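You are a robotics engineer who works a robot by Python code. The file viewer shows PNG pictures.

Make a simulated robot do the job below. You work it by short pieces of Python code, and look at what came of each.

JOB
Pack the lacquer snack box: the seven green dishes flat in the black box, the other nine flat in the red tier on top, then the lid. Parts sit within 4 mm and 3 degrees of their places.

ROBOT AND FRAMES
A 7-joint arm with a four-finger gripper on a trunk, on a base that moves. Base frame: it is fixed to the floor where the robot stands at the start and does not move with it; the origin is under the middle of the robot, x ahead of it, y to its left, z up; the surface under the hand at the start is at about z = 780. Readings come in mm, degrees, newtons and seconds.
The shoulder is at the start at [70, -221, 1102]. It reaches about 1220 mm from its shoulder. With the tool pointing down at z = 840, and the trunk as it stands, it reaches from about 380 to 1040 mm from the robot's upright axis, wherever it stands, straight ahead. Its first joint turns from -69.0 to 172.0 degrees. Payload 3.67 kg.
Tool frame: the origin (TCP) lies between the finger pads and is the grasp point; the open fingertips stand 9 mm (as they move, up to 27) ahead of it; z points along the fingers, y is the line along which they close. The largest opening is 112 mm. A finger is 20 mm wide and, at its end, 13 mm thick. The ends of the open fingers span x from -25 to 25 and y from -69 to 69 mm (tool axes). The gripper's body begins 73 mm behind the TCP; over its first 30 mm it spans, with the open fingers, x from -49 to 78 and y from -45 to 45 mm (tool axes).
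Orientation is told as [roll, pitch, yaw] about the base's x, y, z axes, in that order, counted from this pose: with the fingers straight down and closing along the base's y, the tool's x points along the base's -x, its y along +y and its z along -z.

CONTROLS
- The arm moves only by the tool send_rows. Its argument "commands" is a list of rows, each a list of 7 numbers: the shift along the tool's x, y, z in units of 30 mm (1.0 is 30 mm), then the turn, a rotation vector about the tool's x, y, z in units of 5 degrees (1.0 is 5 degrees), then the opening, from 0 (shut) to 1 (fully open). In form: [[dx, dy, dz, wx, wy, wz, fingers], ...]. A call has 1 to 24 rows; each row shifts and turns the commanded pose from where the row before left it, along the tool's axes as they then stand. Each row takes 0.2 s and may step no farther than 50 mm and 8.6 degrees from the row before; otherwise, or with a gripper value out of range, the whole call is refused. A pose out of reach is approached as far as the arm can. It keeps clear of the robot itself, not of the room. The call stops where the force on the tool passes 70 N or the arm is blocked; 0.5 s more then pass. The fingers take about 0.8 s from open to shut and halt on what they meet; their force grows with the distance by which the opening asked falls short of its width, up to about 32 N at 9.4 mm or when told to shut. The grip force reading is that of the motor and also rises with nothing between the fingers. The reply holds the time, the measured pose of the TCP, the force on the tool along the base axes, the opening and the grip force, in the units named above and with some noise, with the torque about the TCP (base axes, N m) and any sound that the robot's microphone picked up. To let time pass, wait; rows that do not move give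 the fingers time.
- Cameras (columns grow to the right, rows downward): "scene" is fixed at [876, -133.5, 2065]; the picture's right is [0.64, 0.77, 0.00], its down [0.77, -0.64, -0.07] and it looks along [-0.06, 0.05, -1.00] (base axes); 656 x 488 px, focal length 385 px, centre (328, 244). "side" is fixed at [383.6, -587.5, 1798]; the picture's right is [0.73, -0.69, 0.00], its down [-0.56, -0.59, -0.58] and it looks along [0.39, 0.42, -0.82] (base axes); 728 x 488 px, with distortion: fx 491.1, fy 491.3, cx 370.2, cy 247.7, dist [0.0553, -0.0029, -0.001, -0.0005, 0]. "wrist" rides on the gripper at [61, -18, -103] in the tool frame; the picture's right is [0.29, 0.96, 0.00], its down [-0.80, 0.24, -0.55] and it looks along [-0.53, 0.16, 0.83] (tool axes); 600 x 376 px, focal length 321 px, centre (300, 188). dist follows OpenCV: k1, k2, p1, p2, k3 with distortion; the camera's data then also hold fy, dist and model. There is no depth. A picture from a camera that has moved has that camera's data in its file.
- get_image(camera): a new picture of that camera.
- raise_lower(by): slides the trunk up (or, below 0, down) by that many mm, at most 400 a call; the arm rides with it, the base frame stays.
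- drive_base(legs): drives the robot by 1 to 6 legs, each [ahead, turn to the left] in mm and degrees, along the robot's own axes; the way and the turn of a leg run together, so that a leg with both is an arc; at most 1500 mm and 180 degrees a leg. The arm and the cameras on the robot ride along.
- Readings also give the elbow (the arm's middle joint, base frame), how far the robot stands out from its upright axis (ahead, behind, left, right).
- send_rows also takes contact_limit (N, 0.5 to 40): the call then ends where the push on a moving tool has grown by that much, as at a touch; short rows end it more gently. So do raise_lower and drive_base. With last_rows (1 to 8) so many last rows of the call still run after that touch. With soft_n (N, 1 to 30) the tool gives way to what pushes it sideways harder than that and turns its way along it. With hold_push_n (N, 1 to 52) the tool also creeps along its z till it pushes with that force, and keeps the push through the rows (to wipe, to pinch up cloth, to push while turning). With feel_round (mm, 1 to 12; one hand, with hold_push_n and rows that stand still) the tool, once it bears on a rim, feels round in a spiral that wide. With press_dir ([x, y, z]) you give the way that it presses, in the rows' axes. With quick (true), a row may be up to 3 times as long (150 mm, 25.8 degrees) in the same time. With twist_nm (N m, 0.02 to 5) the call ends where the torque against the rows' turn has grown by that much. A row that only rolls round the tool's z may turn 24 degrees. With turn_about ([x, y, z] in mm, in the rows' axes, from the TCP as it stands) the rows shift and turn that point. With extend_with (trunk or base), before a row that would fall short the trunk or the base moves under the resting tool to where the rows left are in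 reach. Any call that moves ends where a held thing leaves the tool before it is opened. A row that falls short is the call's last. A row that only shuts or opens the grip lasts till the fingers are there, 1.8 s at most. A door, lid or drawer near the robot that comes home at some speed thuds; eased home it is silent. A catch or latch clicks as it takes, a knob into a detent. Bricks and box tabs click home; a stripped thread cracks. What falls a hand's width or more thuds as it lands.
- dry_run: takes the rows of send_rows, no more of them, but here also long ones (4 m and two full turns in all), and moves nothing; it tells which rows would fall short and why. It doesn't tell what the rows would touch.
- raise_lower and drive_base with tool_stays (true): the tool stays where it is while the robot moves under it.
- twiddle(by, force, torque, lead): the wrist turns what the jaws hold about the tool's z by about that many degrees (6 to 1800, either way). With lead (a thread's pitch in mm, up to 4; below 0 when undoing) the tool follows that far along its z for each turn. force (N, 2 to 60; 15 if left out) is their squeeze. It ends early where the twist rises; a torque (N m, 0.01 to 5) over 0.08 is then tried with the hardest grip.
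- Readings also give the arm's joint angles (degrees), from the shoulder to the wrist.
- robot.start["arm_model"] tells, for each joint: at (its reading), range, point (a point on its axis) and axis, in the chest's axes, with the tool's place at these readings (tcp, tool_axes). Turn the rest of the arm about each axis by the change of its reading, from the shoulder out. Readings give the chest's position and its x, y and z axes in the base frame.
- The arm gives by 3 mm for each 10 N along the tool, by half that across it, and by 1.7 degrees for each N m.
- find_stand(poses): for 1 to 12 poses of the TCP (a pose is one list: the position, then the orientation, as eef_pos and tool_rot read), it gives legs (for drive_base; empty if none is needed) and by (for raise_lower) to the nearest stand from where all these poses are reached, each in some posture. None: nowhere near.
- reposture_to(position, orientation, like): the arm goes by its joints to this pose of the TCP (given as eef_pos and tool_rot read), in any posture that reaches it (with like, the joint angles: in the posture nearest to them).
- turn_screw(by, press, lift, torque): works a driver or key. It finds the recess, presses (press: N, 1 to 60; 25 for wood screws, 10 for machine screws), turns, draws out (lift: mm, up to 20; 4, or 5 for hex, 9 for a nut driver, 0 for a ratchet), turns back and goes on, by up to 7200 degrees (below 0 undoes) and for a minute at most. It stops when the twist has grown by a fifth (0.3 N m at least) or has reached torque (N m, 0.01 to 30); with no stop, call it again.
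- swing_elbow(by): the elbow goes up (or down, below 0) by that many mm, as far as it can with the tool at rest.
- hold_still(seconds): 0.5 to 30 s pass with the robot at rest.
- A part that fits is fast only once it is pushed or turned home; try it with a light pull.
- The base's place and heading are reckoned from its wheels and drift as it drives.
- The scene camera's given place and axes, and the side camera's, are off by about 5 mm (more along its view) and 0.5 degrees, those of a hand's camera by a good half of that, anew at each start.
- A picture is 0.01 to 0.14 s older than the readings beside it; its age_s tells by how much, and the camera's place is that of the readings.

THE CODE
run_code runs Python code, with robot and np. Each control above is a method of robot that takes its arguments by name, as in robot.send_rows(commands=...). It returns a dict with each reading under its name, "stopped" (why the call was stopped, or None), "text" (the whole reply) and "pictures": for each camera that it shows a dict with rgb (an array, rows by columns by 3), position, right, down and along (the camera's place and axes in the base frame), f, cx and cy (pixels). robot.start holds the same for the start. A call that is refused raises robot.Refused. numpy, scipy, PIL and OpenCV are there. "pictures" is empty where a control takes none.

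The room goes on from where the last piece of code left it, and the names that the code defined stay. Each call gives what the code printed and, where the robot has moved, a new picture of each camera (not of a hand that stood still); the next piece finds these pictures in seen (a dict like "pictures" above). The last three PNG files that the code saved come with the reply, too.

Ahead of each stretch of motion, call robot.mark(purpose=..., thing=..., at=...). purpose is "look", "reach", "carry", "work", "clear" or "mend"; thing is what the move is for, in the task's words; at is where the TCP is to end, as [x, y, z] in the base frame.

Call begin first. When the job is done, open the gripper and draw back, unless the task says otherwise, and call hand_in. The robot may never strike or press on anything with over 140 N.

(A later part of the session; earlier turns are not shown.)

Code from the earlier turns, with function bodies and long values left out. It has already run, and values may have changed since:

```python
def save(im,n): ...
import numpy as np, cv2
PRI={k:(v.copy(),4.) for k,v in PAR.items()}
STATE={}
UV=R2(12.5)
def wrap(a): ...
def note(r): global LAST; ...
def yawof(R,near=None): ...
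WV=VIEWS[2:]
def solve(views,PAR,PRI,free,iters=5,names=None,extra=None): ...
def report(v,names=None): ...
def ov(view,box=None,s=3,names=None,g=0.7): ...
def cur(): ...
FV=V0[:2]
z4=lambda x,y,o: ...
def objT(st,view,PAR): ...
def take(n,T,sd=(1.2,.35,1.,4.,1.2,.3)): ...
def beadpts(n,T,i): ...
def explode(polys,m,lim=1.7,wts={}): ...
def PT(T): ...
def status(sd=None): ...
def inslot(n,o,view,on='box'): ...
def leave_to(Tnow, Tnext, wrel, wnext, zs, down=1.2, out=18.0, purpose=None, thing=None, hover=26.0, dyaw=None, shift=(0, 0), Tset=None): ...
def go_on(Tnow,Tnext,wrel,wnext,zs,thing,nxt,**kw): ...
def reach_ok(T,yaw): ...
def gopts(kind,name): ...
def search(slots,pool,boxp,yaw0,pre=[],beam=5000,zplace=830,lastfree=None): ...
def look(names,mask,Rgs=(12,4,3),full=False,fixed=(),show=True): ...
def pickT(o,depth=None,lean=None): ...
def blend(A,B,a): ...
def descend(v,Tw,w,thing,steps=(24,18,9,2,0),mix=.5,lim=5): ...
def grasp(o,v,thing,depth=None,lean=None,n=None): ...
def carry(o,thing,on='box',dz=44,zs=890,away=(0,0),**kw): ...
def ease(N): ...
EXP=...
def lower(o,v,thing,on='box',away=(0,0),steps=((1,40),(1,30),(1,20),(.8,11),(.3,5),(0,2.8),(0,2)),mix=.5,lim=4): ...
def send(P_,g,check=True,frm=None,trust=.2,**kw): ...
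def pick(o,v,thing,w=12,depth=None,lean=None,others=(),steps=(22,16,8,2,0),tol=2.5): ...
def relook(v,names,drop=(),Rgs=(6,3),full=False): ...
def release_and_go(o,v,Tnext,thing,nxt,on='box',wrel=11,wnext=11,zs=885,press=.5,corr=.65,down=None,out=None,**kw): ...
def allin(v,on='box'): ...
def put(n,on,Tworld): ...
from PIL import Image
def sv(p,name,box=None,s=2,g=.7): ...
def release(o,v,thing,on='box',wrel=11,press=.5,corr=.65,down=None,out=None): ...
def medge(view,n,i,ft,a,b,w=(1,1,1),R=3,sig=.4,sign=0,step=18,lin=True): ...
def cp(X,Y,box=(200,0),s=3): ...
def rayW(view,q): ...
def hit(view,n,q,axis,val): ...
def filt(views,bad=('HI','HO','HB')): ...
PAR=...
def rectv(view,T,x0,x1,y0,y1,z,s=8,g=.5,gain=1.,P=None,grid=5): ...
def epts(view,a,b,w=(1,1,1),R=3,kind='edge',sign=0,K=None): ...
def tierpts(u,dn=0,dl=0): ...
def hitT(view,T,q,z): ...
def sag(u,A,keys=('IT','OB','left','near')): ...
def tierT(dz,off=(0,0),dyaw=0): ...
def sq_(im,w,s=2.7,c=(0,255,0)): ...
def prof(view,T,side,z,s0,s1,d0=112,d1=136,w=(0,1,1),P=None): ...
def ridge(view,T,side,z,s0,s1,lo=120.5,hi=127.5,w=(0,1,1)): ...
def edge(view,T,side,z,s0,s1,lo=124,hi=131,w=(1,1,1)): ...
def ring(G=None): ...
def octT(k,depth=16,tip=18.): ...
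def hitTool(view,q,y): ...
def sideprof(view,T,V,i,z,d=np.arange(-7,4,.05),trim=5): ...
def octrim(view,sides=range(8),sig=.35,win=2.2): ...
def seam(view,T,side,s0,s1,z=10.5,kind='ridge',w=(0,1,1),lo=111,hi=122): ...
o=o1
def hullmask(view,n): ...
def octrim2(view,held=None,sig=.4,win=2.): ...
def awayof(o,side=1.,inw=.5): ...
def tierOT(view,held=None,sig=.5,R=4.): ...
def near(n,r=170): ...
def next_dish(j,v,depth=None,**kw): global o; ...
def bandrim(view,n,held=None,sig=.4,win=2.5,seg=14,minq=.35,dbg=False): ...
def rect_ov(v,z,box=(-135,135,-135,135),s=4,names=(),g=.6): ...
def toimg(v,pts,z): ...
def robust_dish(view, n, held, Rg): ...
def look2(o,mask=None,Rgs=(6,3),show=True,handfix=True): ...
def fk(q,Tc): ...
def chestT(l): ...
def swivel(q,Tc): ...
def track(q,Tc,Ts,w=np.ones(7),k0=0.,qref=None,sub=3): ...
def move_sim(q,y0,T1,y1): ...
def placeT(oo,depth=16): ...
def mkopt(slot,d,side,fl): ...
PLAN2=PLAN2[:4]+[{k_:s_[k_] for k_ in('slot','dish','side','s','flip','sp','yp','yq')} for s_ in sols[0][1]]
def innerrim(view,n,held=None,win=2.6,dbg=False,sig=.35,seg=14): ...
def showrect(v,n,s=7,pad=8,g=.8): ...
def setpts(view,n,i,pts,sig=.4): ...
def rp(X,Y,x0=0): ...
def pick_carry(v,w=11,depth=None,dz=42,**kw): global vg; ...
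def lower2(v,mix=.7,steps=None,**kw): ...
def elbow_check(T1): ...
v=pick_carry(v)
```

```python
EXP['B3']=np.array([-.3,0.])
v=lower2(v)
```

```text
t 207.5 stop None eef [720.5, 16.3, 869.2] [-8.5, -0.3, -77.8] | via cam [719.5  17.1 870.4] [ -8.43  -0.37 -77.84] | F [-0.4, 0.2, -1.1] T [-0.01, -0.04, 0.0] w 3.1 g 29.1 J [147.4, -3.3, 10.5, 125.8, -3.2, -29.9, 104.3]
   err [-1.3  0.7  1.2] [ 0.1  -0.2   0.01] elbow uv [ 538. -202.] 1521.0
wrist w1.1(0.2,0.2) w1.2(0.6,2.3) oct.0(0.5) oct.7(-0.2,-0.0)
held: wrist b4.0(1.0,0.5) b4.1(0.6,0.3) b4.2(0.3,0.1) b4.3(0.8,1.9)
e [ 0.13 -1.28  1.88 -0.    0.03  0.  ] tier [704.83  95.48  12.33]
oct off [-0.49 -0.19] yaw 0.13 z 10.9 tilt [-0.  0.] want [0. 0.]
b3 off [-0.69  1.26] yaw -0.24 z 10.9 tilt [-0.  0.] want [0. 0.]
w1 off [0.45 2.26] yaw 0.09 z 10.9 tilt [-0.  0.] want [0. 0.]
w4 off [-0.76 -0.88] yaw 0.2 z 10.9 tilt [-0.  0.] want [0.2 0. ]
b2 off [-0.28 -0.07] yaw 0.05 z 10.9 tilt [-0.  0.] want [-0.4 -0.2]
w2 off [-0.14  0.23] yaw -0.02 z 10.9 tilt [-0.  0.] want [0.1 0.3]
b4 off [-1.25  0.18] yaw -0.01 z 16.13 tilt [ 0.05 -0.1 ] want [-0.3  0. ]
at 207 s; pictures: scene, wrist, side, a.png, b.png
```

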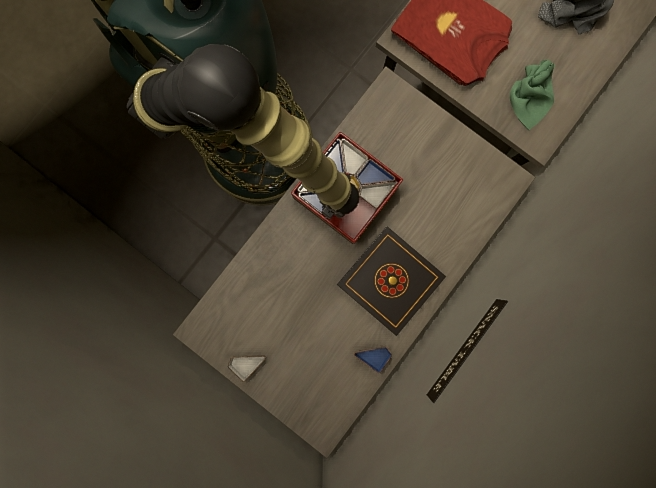

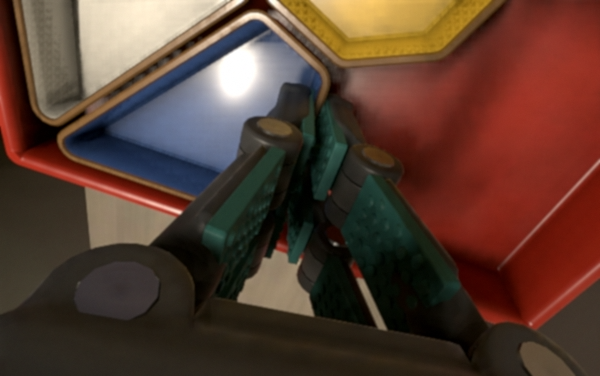

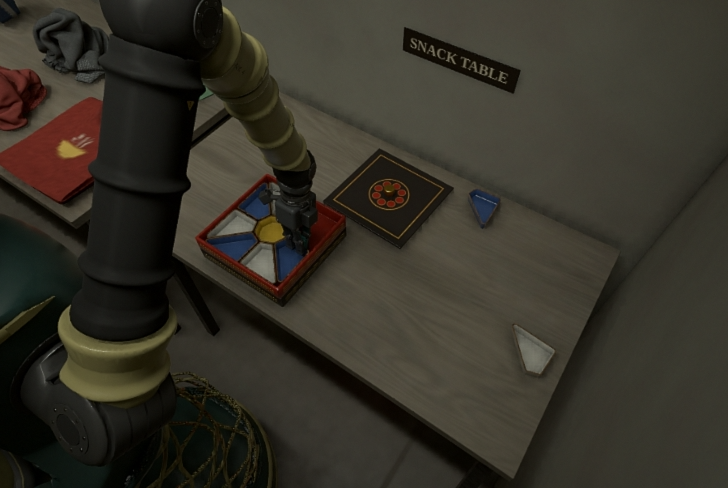

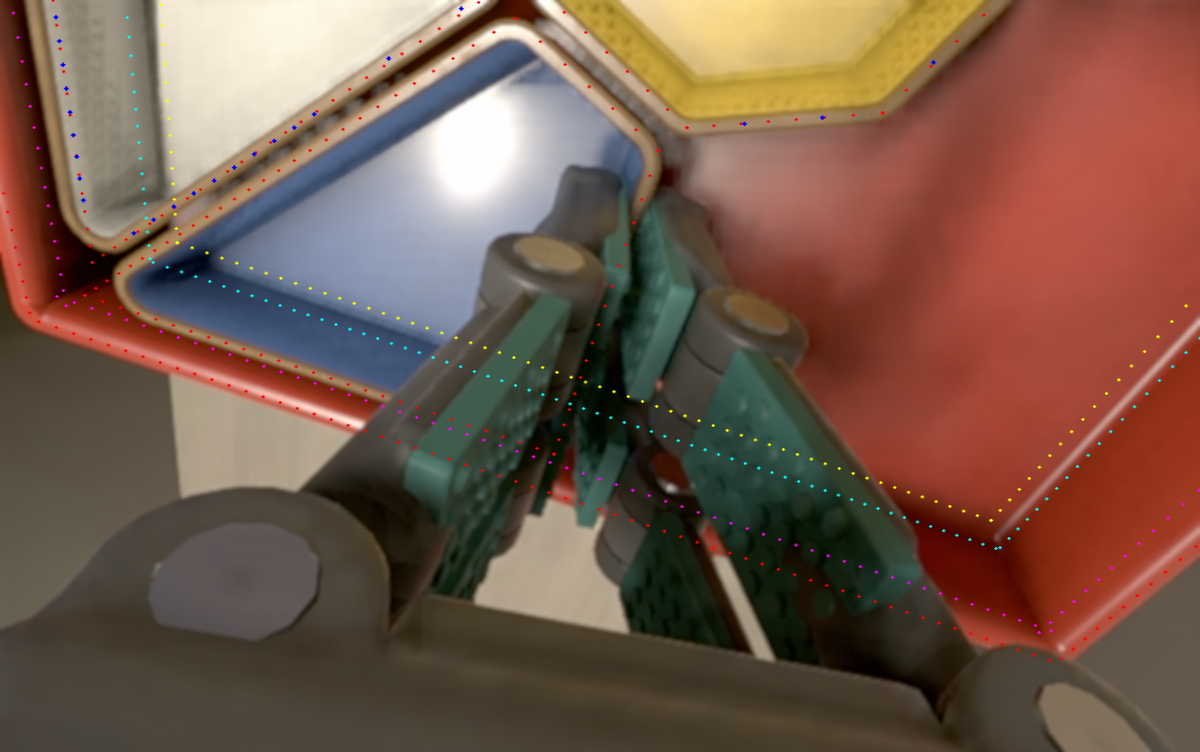

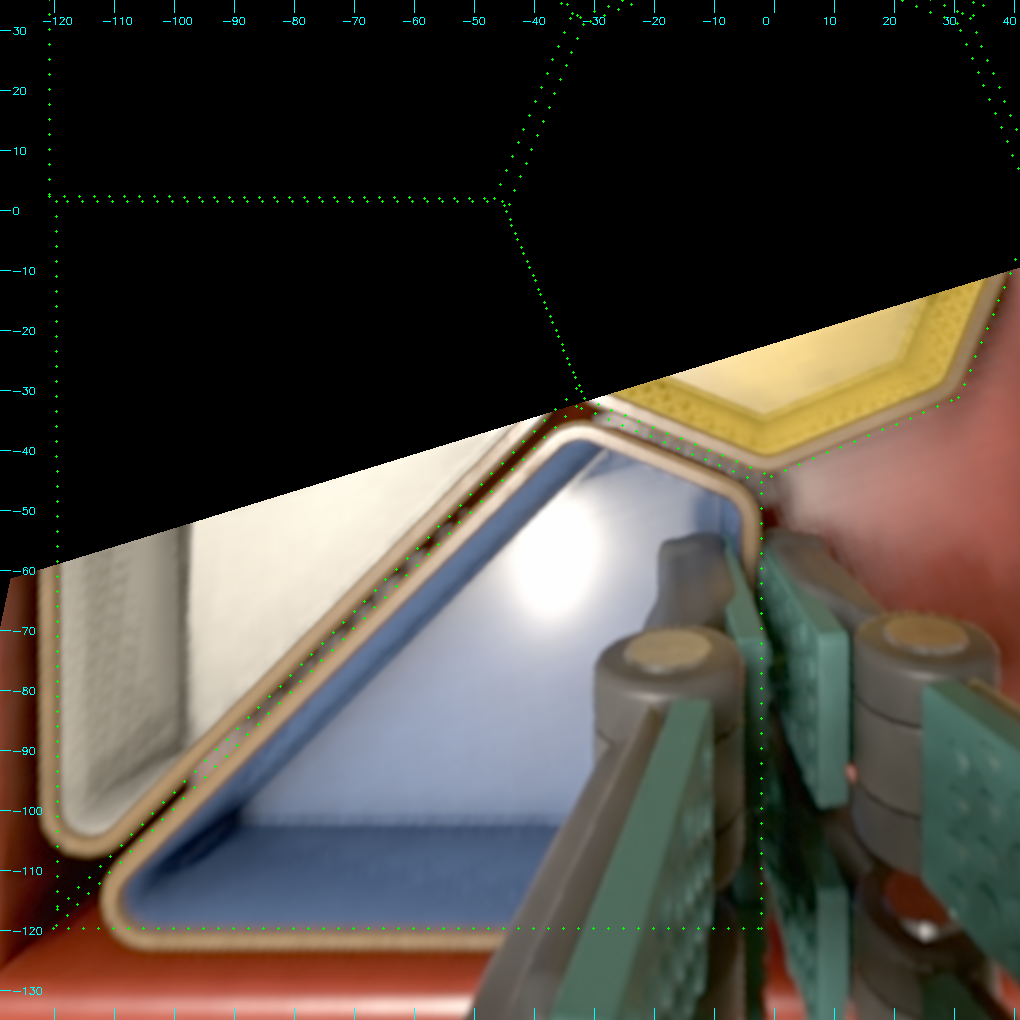

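```python
PAR[v['ekey']][:]=[0,-.6,0,0,0,0];kw1=STATE['w1'][0];PAR[kw1][:]=PRI[kw1][0]
v['M']=[m for m in v['M'] if m['n']=='oct']
medge(v,'tier',0,'OT',(25,167.5),(80,185),w=(1,-1,0),R=3,sig=.5)
medge(v,'tier',1,'OT',(542,325),(598,283),w=(1,-1,0),R=3,sig=.6)
medge(v,'tier',3,'OT',(1.5,133),(6.5,153),w=(1,-1,0),R=2,sig=.8)
for it in range(2):
    sd=solve(FV+WV,PAR,PRI,[v['ekey']],iters=5,names=['tier','oct']);octrim2(v,'b4')
bandrim(v,'w1','b4',win=2,dbg=True)
sd=solve(FV+WV,PAR,PRI,[v['ekey'],kw1,STATE['oct'][0]],iters=5,names=['tier','oct','w1']);report(v);print(PAR[v['ekey']].round(2));allin(v,'tier')
save(ov(v,s=2,names=['w1','b4','oct','tier']),'a.png')
```

```text
w1 1 68 [ 4.26 -2.38  3.55]
w1 1 83 [ 3.78 -2.43  3.55]
wrist tier.0OT(0.1,0.2) tier.1OT(-0.1,-0.3) tier.3OT(0.1,0.1) oct.0(0.1) oct.7(-0.1,0.1) w1.1(-0.1,-0.1)
[ 1.07 -1.08 -0.83 -0.    0.01  0.  ]
oct off [-0.46 -0.17] yaw 0.16 z 10.9 tilt [-0.  0.] want [0. 0.]
b3 off [-0.69  1.26] yaw -0.24 z 10.9 tilt [-0.  0.] want [0. 0.]
w1 off [0.33 0.06] yaw 0.16 z 10.9 tilt [-0.  0.] want [0. 0.]
w4 off [-0.76 -0.88] yaw 0.2 z 10.9 tilt [-0.  0.] want [0.2 0. ]
b2 off [-0.28 -0.07] yaw 0.05 z 10.9 tilt [-0.  0.] want [-0.4 -0.2]
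w2 off [-0.14  0.23] yaw -0.02 z 10.9 tilt [-0.  0.] want [0.1 0.3]
b4 off [-0.28  0.17] yaw -0.02 z 13.41 tilt [ 0.04 -0.12] want [-0.3  0. ]
at 207 s; pictures: a.png
```

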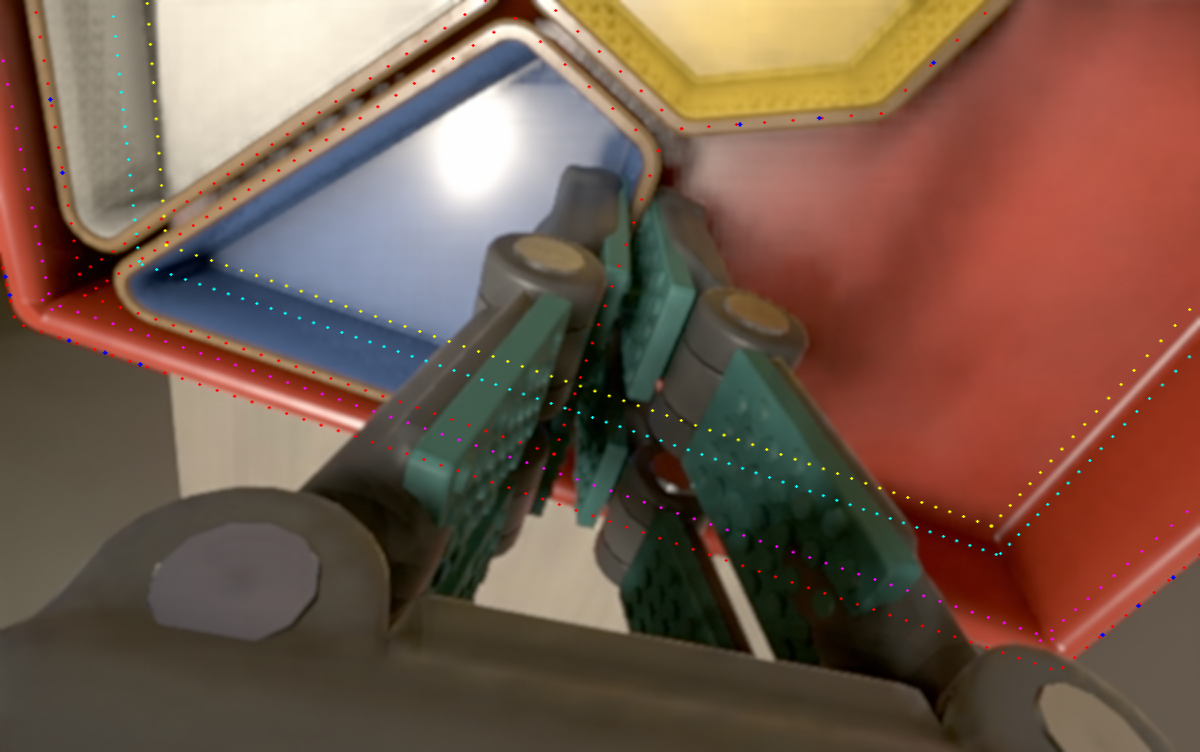

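```python
Tn=pickT(PLAN2[7]);print('hand parts uv',{k_:((Tn@np.r_[p_,1])[:2]@UV).round() for k_,p_ in dict(tcp=(0,0,0),cam=(61,-18,-103),wrist=(0,0,-220)).items()})
if elbow_check(Tn):
    v=next_dish(7,v,wrel=11,wnext=11,corr=.8)
    Image.fromarray(showrect(v,o['dish'])).save('b.png')
```

```text
hand parts uv {'tcp': array([1087., -419.]), 'cam': array([1103., -352.]), 'wrist': array([1063., -397.])}
predicted elbow v -295 joint margin 18 [120.   6. -11.  73.   4. -41. 120.]
shift [ 0. -0.] turn 0 down 3.01
t 208.7 stop None eef [724.3, 16.5, 885.8] [-8.7, -0.5, -77.7] | via cam [722.8  16.7 885.6] [ -8.64  -0.49 -77.87] | F [0.3, 0.8, -0.2] T [0.0, -0.03, 0.0] w 10.6 g 0.1 J [149.0, -3.1, 10.5, 125.4, -2.9, -32.2, 104.0]
   err [-0.4 -0.3  0.1] [-0.09  0.01 -0.02] elbow uv [ 526. -202.] 1530.4
rows 15
t 212.1 stop None eef [1151.8, -170.3, 845.3] [8.2, -0.2, -120.0] | via cam [1151.2 -171.   844.4] [   8.39   -0.16 -120.1 ] | F [0.3, 0.3, -0.5] T [0.0, -0.01, -0.01] w 10.6 g 0.0 J [121.9, 5.4, -11.3, 72.4, 3.1, -42.7, 120.6]
   err [ 3.4  1.4 -0.6] [-0.08  0.17 -0.17] elbow uv [ 688. -291.] 1344.9
wrist b1.0(0.1,-0.9) b1.0OB(0.0,0.3) b1.1(0.4,0.5) b1.2(0.2,0.0) b1.3(0.1,0.3)
e [-1.96 -0.57  0.41 -0.02  0.01 -0.01] {'b1': ([1180.1, -184.4, -74.92], [0.09, 0.06, 0.1])}
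at 212 s; pictures: scene, wrist, side, a.png, b.png
```

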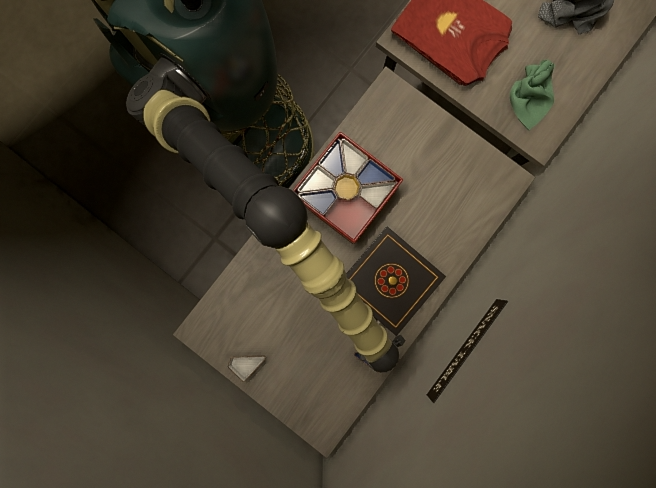

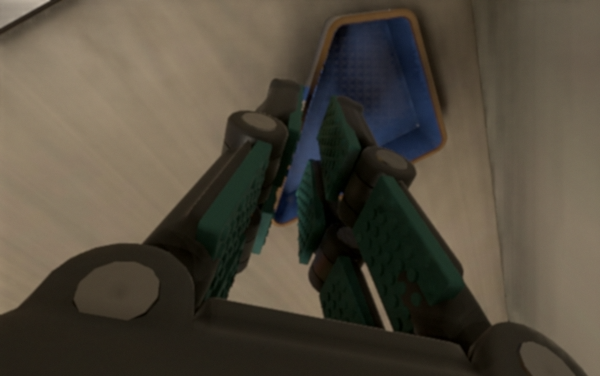

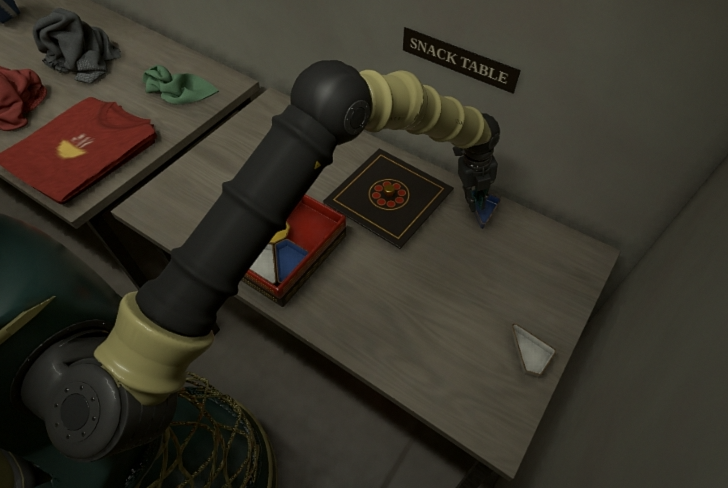

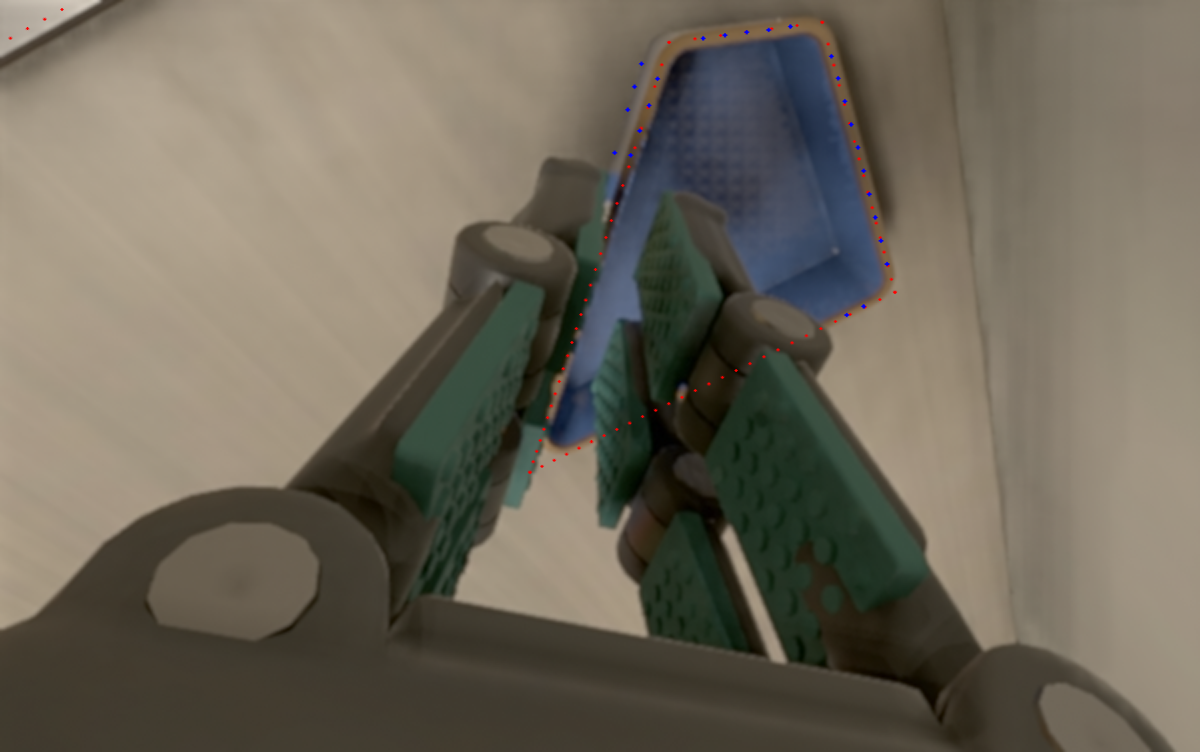

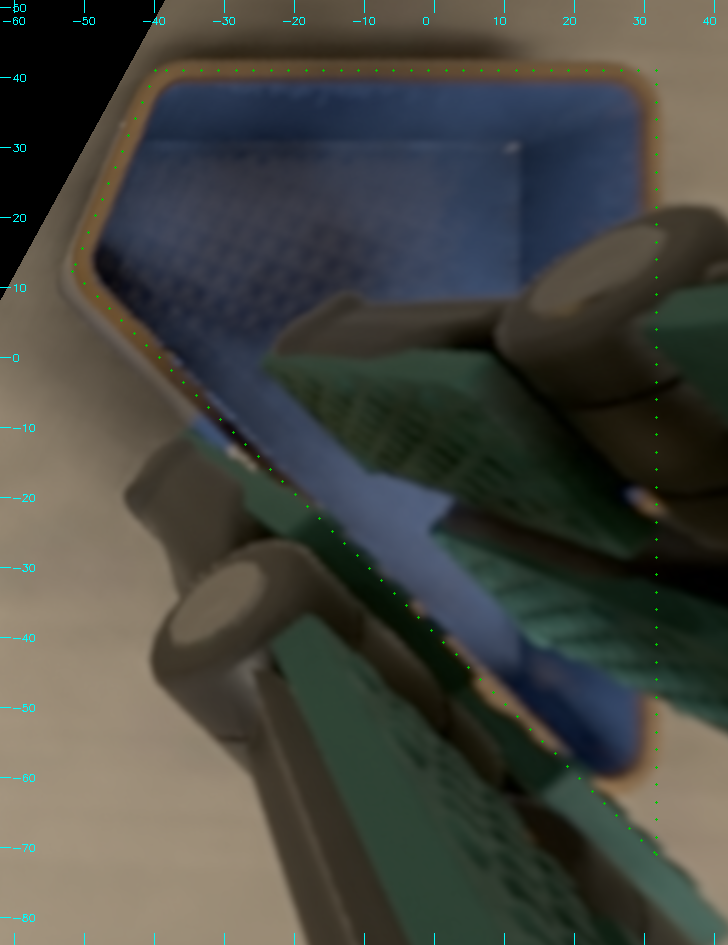

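```python
v=pick_carry(v)
```

```text
t 213.8 stop None eef [1152.3, -173.4, 816.8] [8.2, -0.2, -119.9] | via cam [1149.7 -173.2  816.8] [   8.26   -0.17 -120.24] | F [-0.7, 0.5, -0.6] T [0.01, -0.03, 0.01] w 10.6 g 0.0 J [119.8, 5.6, -11.3, 71.9, 3.5, -41.1, 120.3]
   err [-0.2  1.2 -0.9] [-0.08  0.37 -0.4 ] elbow uv [ 694. -294.] 1327.1
wrist b1.0(0.0,-0.3) b1.0OB(0.0,-0.4) b1.1(0.3,0.4) b1.2(0.6,-0.3) b1.3(0.2,0.2)
e [-0.7  -0.01  0.92 -0.03 -0.01  0.01] {'b1': ([1180.11, -184.4, -74.94], [0.06, 0.04, 0.08])}
left over [0.   1.63 0.25]
t 214.3 stop None eef [1152.6, -173.7, 816.3] [8.3, -0.2, -119.5] | via cam [1149.9 -172.6  817. ] [   8.36   -0.27 -119.64] | F [0.0, 0.0, -0.3] T [-0.03, 0.01, -0.02] w 3.2 g 28.6 J [119.8, 5.8, -11.1, 71.9, 3.3, -41.0, 119.9]
   > mean force: [-0.19, 0.16, 0.08]
wrist b1.0(-0.2,-0.2) b1.1(-0.1,0.2) b1.2(0.4,0.3) b1.3(-0.1,0.1)
e [0. 0. 0. 0. 0. 0.] {'b1': ([0.25, 0.09, -0.32, -0.3, 0.75, -0.08], [0.1, 0.16, 0.63, 0.42, 0.31, 0.17])}
rows 16
t 217.8 stop None eef [786.6, 41.1, 907.4] [8.0, -0.8, -32.6] | via cam [786.4  41.4 907.4] [  8.07  -0.78 -32.7 ] | F [-0.1, -0.9, -1.3] T [-0.02, -0.03, 0.0] w 3.2 g 28.8 J [149.2, 5.7, 14.6, 124.3, -23.3, -21.1, 75.9]
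   err [-0.3 -1.3 -1. ] [-0.14  0.03  0.17] elbow uv [ 523. -279.] 1530.3
away [-0.5 -1. ]
wrist w2.1(0.0,-0.0) b4.1(0.0) b4.2(-0.0,0.1) tier.0OT(-0.3,0.3) tier.1OT(-0.0,-0.0)
held: wrist b1.1(-0.4,-0.0) b1.2(0.4,1.1) b1.3(0.2,-0.1)
e [ 0.84  0.08  0.2   0.   -0.01 -0.01] tier [704.83  95.49  12.33]
oct off [-0.47 -0.18] yaw 0.16 z 10.9 tilt [-0.  0.] want [0. 0.]
b3 off [-0.69  1.26] yaw -0.25 z 10.9 tilt [-0.  0.] want [0. 0.]
w1 off [0.32 0.05] yaw 0.16 z 10.9 tilt [-0.  0.] want [0. 0.]
w4 off [-0.76 -0.89] yaw 0.19 z 10.9 tilt [-0.  0.] want [0.2 0. ]
b2 off [-0.28 -0.07] yaw 0.04 z 10.9 tilt [-0.  0.] want [-0.4 -0.2]
w2 off [-1.03  0.22] yaw -0.05 z 10.9 tilt [-0.  0.] want [0.1 0.3]
b4 off [-0.63  0.21] yaw 0.0 z 10.9 tilt [-0.  0.] want [-0.3  0. ]
b1 off [-0.3  -2.34] yaw 0.15 z 52.07 tilt [-0.13  0.05] want [0. 0.]
at 218 s; pictures: scene, wrist, side, a.png, b.png
```

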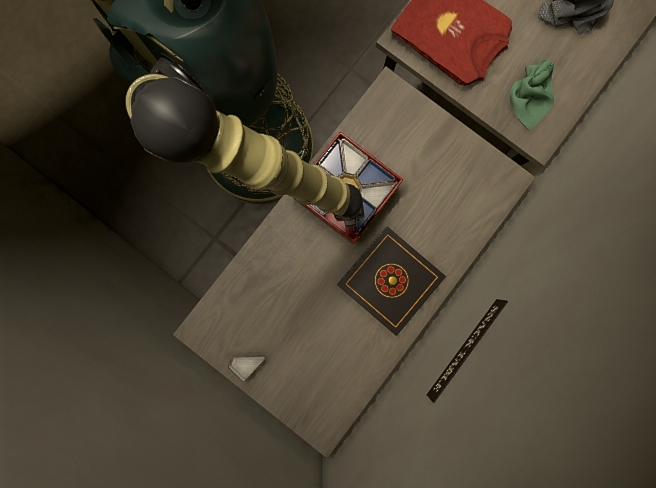

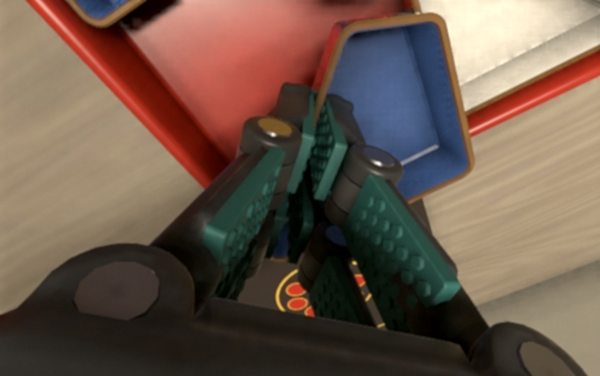

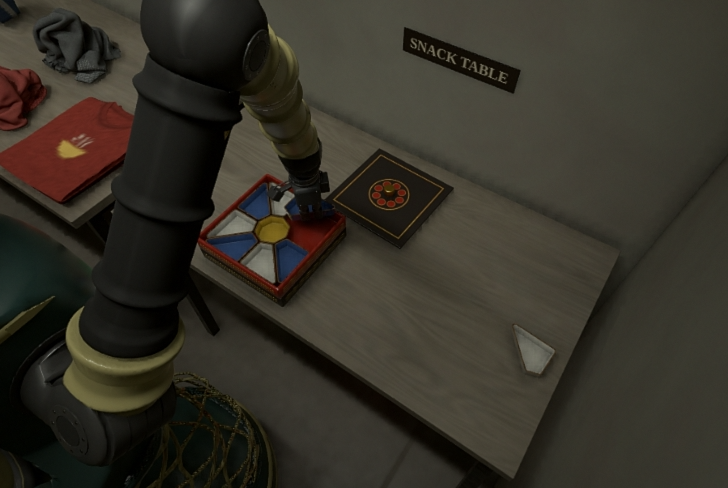

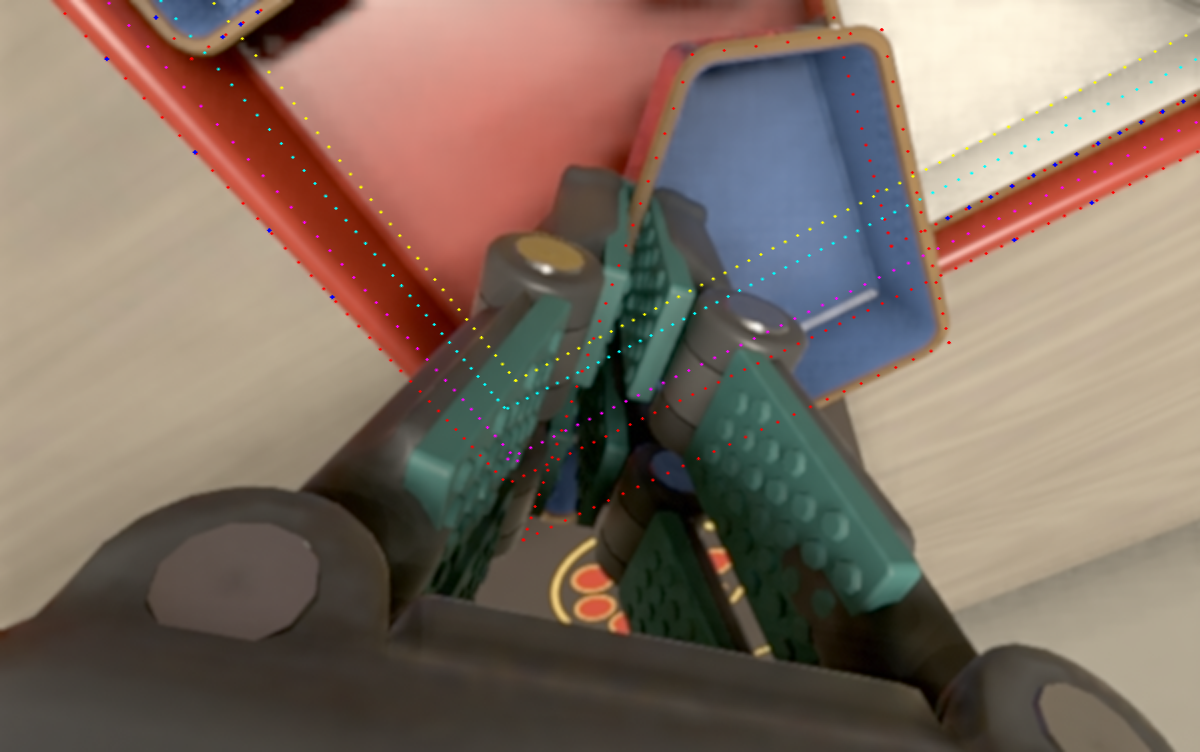

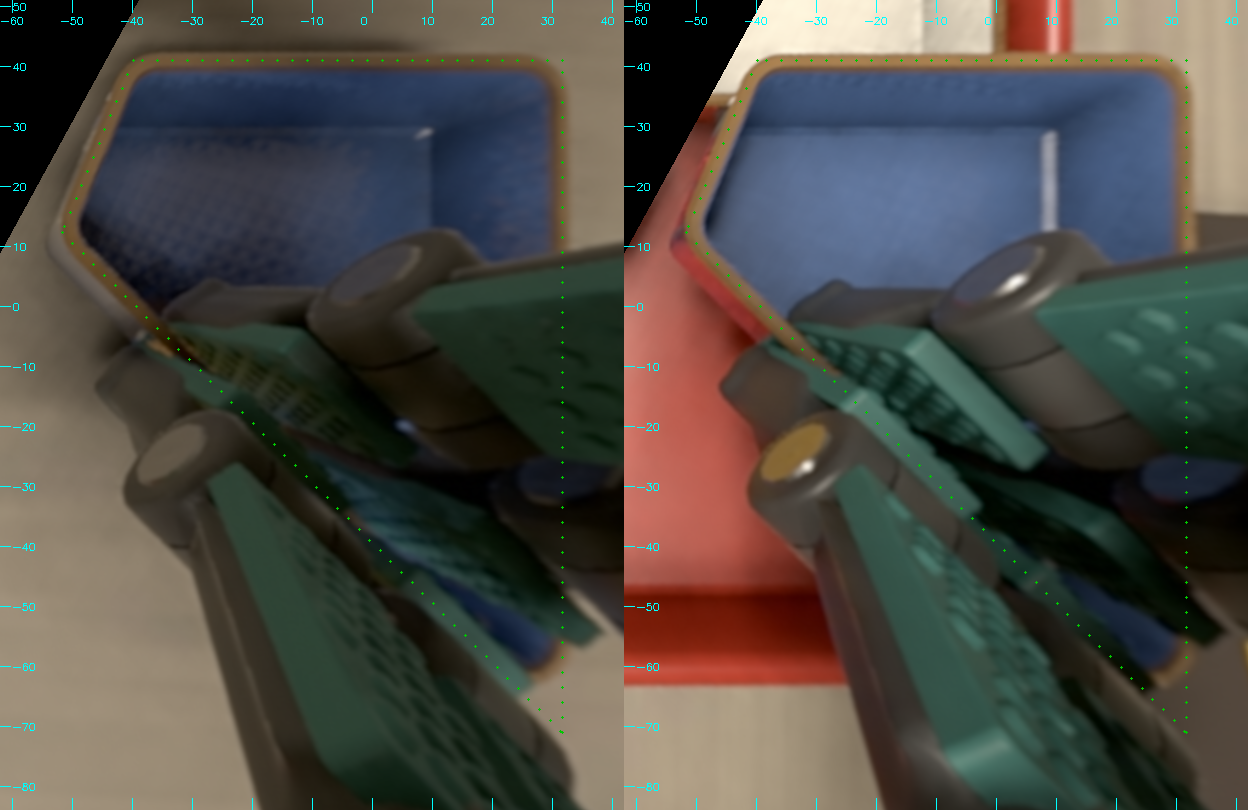

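```python
EXP['B0']=np.array([0.,.5])
v=lower2(v)
```

```text
t 220.2 stop None eef [786.1, 45.2, 869.3] [8.0, -0.7, -32.7] | via cam [785.2  44.1 868.7] [  8.1   -0.74 -32.82] | F [0.1, 0.4, -0.8] T [-0.02, -0.01, 0.0] w 3.2 g 28.8 J [145.5, 3.5, 13.6, 124.3, -23.1, -16.7, 76.0]
   err [-0.9 -0.2  0.2] [-0.17  0.06  0.13] elbow uv [ 555. -260.] 1510.6
wrist w2.0(0.1,-0.0) b4.1(-0.1,0.0) b4.2(0.1,-0.0) tier.0OT(0.2,0.5) tier.1OT(0.1,-0.2)
held: wrist b1.1(0.3,0.5) b1.2(0.5,0.7) b1.3(0.0,0.2)
e [ 0.84 -0.64  0.41 -0.01 -0.    0.  ] tier [704.83  95.51  12.33]
oct off [-0.47 -0.2 ] yaw 0.16 z 10.9 tilt [-0.  0.] want [0. 0.]
b3 off [-0.69  1.24] yaw -0.25 z 10.9 tilt [-0.  0.] want [0. 0.]
w1 off [0.32 0.04] yaw 0.16 z 10.9 tilt [-0.  0.] want [0. 0.]
w4 off [-0.76 -0.9 ] yaw 0.19 z 10.9 tilt [-0.  0.] want [0.2 0. ]
b2 off [-0.28 -0.1 ] yaw 0.04 z 10.9 tilt [-0.  0.] want [-0.4 -0.2]
w2 off [-1.02 -0.35] yaw 0.06 z 10.9 tilt [-0.  0.] want [0.1 0.3]
b4 off [-0.6  0.2] yaw -0.11 z 10.9 tilt [-0.  0.] want [-0.3  0. ]
b1 off [-0.54  0.45] yaw 0.04 z 13.88 tilt [-0.09  0.07] want [0.  0.5]
at 220 s; pictures: scene, wrist, side, a.png, b.png
```

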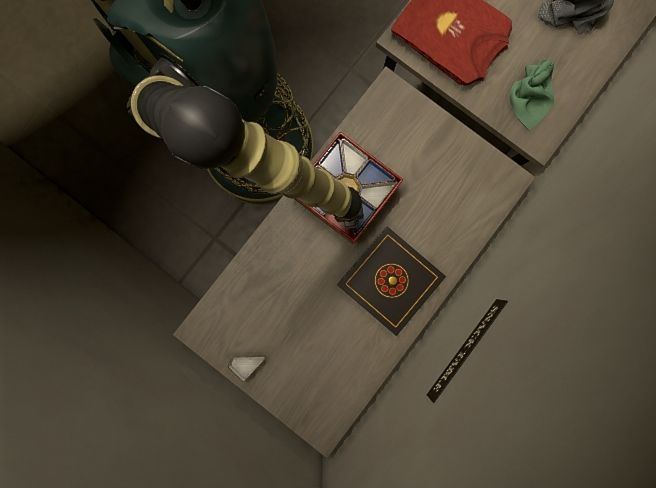

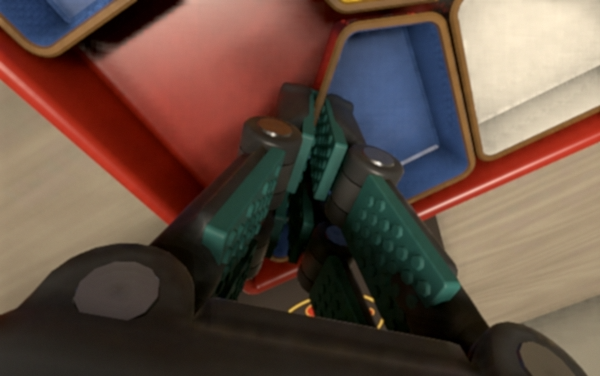

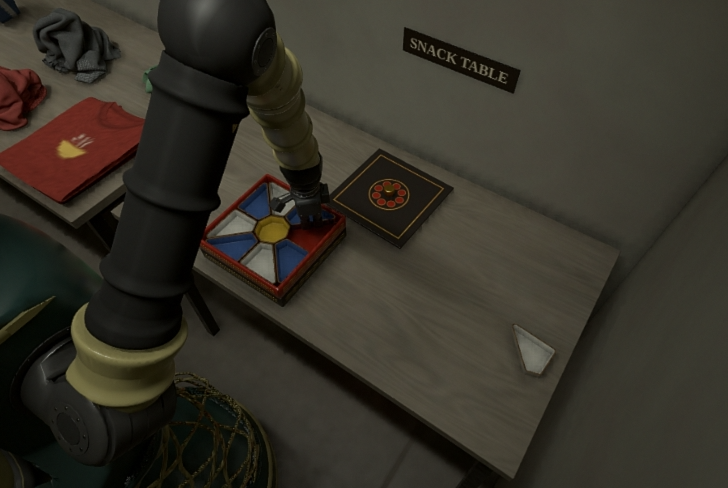

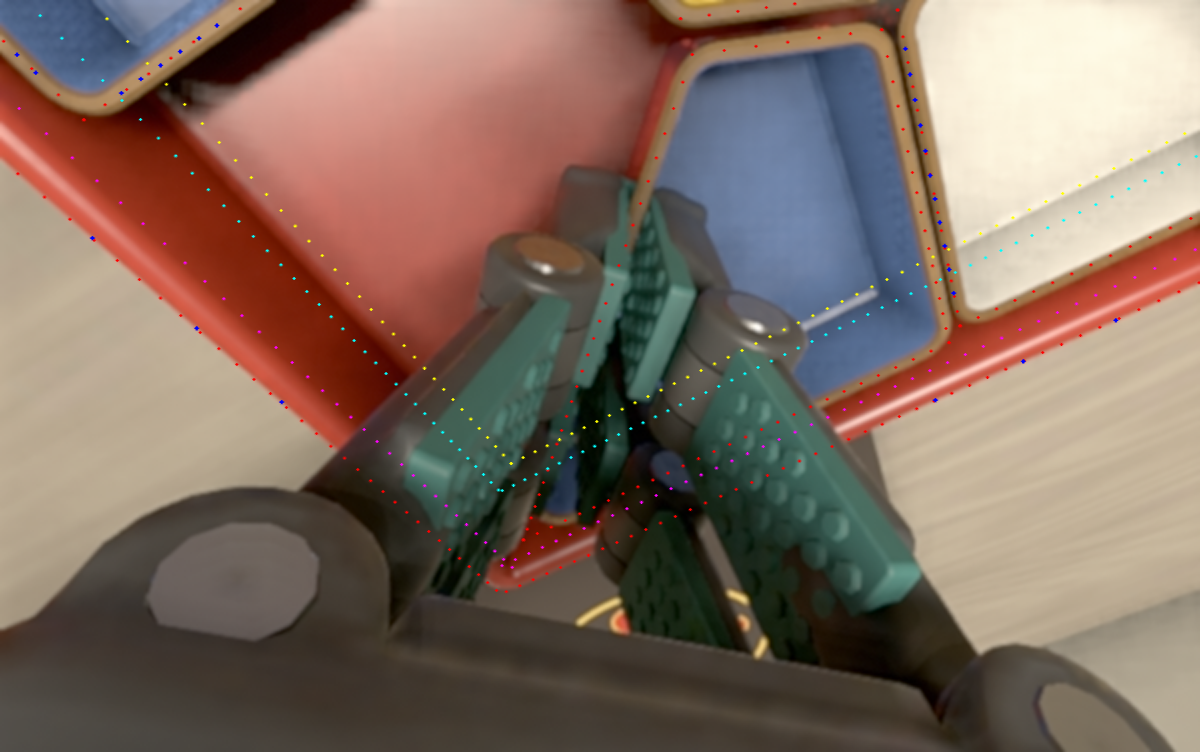

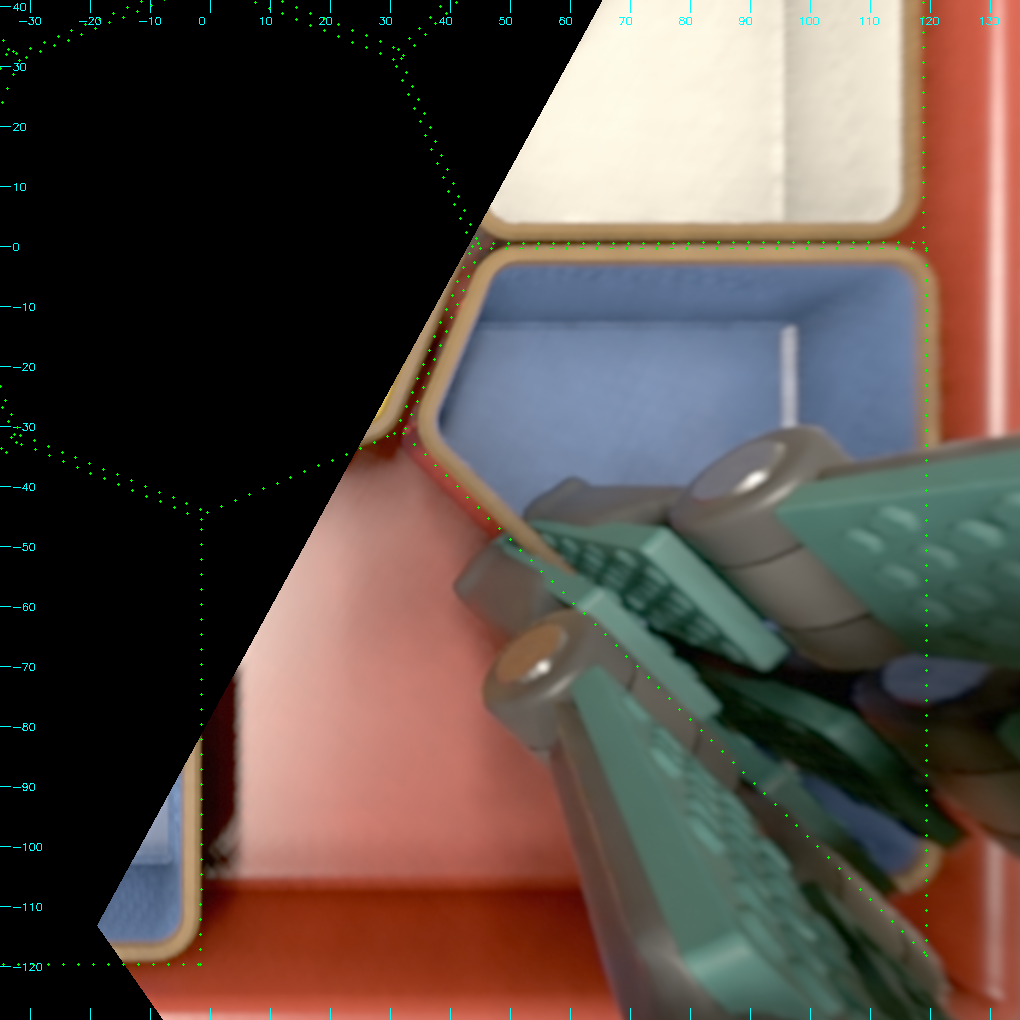

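```python
q=np.array(LAST['joint angles']);y=LAST['tool_rot'][2]
for sd_ in (2,0):
    for fl in (0,1):
        oo=mkopt('A3','w3',sd_,fl);Tp=pickT(oo,8);yp=y+wrap(yawof(Tp[:3,:3])-y);Tq=placeT(oo,8);yq=yp+wrap(yawof(Tq[:3,:3])-yp)
        qa,e1,m1=move_sim(q,y,Tp,yp);qb,e2,m2=move_sim(qa,yp,Tq,yq)
        print('side',sd_,'flip',fl,round(yp),round(yq),'elbow',round(e1),round(e2),'margin',round(m1),round(m2),'wall',round(oo['wall']),qa.round(),qb.round())
```

```text
side 2 flip 0 -128 -213 elbow -478 -410 margin 16 -24 wall 88 [140.  25. -29. 103.  -2. -23. 104.] [144. -39. -13. 117.  49. -48. 196.]
side 2 flip 1 52 -33 elbow -673 -645 margin 8 8 wall 63 [155.  56. -10. 103. -71. -45. -25.] [143.   2.  17. 117. -28. -38.  82.]
side 0 flip 0 7 -78 elbow -703 -684 margin 9 6 wall 2 [150.  63.  -6.  86. -49. -58.  -7.] [152.  -6.  10. 134.  -8.  -9. 111.]
side 0 flip 1 -173 -258 elbow -522 -465 margin 18 -42 wall -2 [134.  31. -34.  86.  17. -47. 129.] [154. -32.  -3. 134.  76. -28. 214.]
at 220 s; pictures: none, as the robot has not moved
```

```python
EXP['B0']=np.array([.1,.4])
v=next_dish(8,v,depth=8,wrel=11,wnext=11,corr=.8,hover=24)
Image.fromarray(showrect(v,o['dish'])).save('b.png')
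```

```text
shift [0.51 0.07] turn 0 down 3.48
t 221.5 stop None eef [784.9, 44.5, 884.6] [8.5, -0.8, -32.7] | via cam [783.   42.7 886.8] [  8.53  -0.77 -32.73] | F [0.1, -0.6, -0.5] T [-0.04, 0.0, -0.01] w 10.6 g 0.0 J [147.4, 4.3, 13.9, 124.8, -22.6, -17.8, 75.5]
   err [-1.1  1.   0.6] [ 0.21 -0.21  0.19] elbow uv [ 540. -268.] 1520.8
rows 17
t 225.4 stop None eef [911.1, -493.7, 849.7] [-8.4, -0.2, 51.5] | via cam [ 910.2 -493.5  849.1] [-8.29 -0.16 51.59] | F [0.1, -0.2, -0.8] T [-0.03, 0.04, -0.02] w 10.6 g 0.1 J [157.2, 55.0, -10.9, 103.7, -69.5, -46.4, -25.8]
   err [-0.5 -1.7 -0.1] [ 0.26  0.06 -0.23] elbow uv [ 374. -670.] 1359.4
wrist w3.0(-0.2,0.2) w3.1(-0.3,0.5) w3.2(0.1,-0.0) w3.3(0.1)
e [-0.44  1.08  0.17  0.01 -0.   -0.01] {'w3': ([935.01, -517.41, 6.92], [0.07, 0.12, 0.12])}
at 225 s; pictures: scene, wrist, side, a.png, b.png
```

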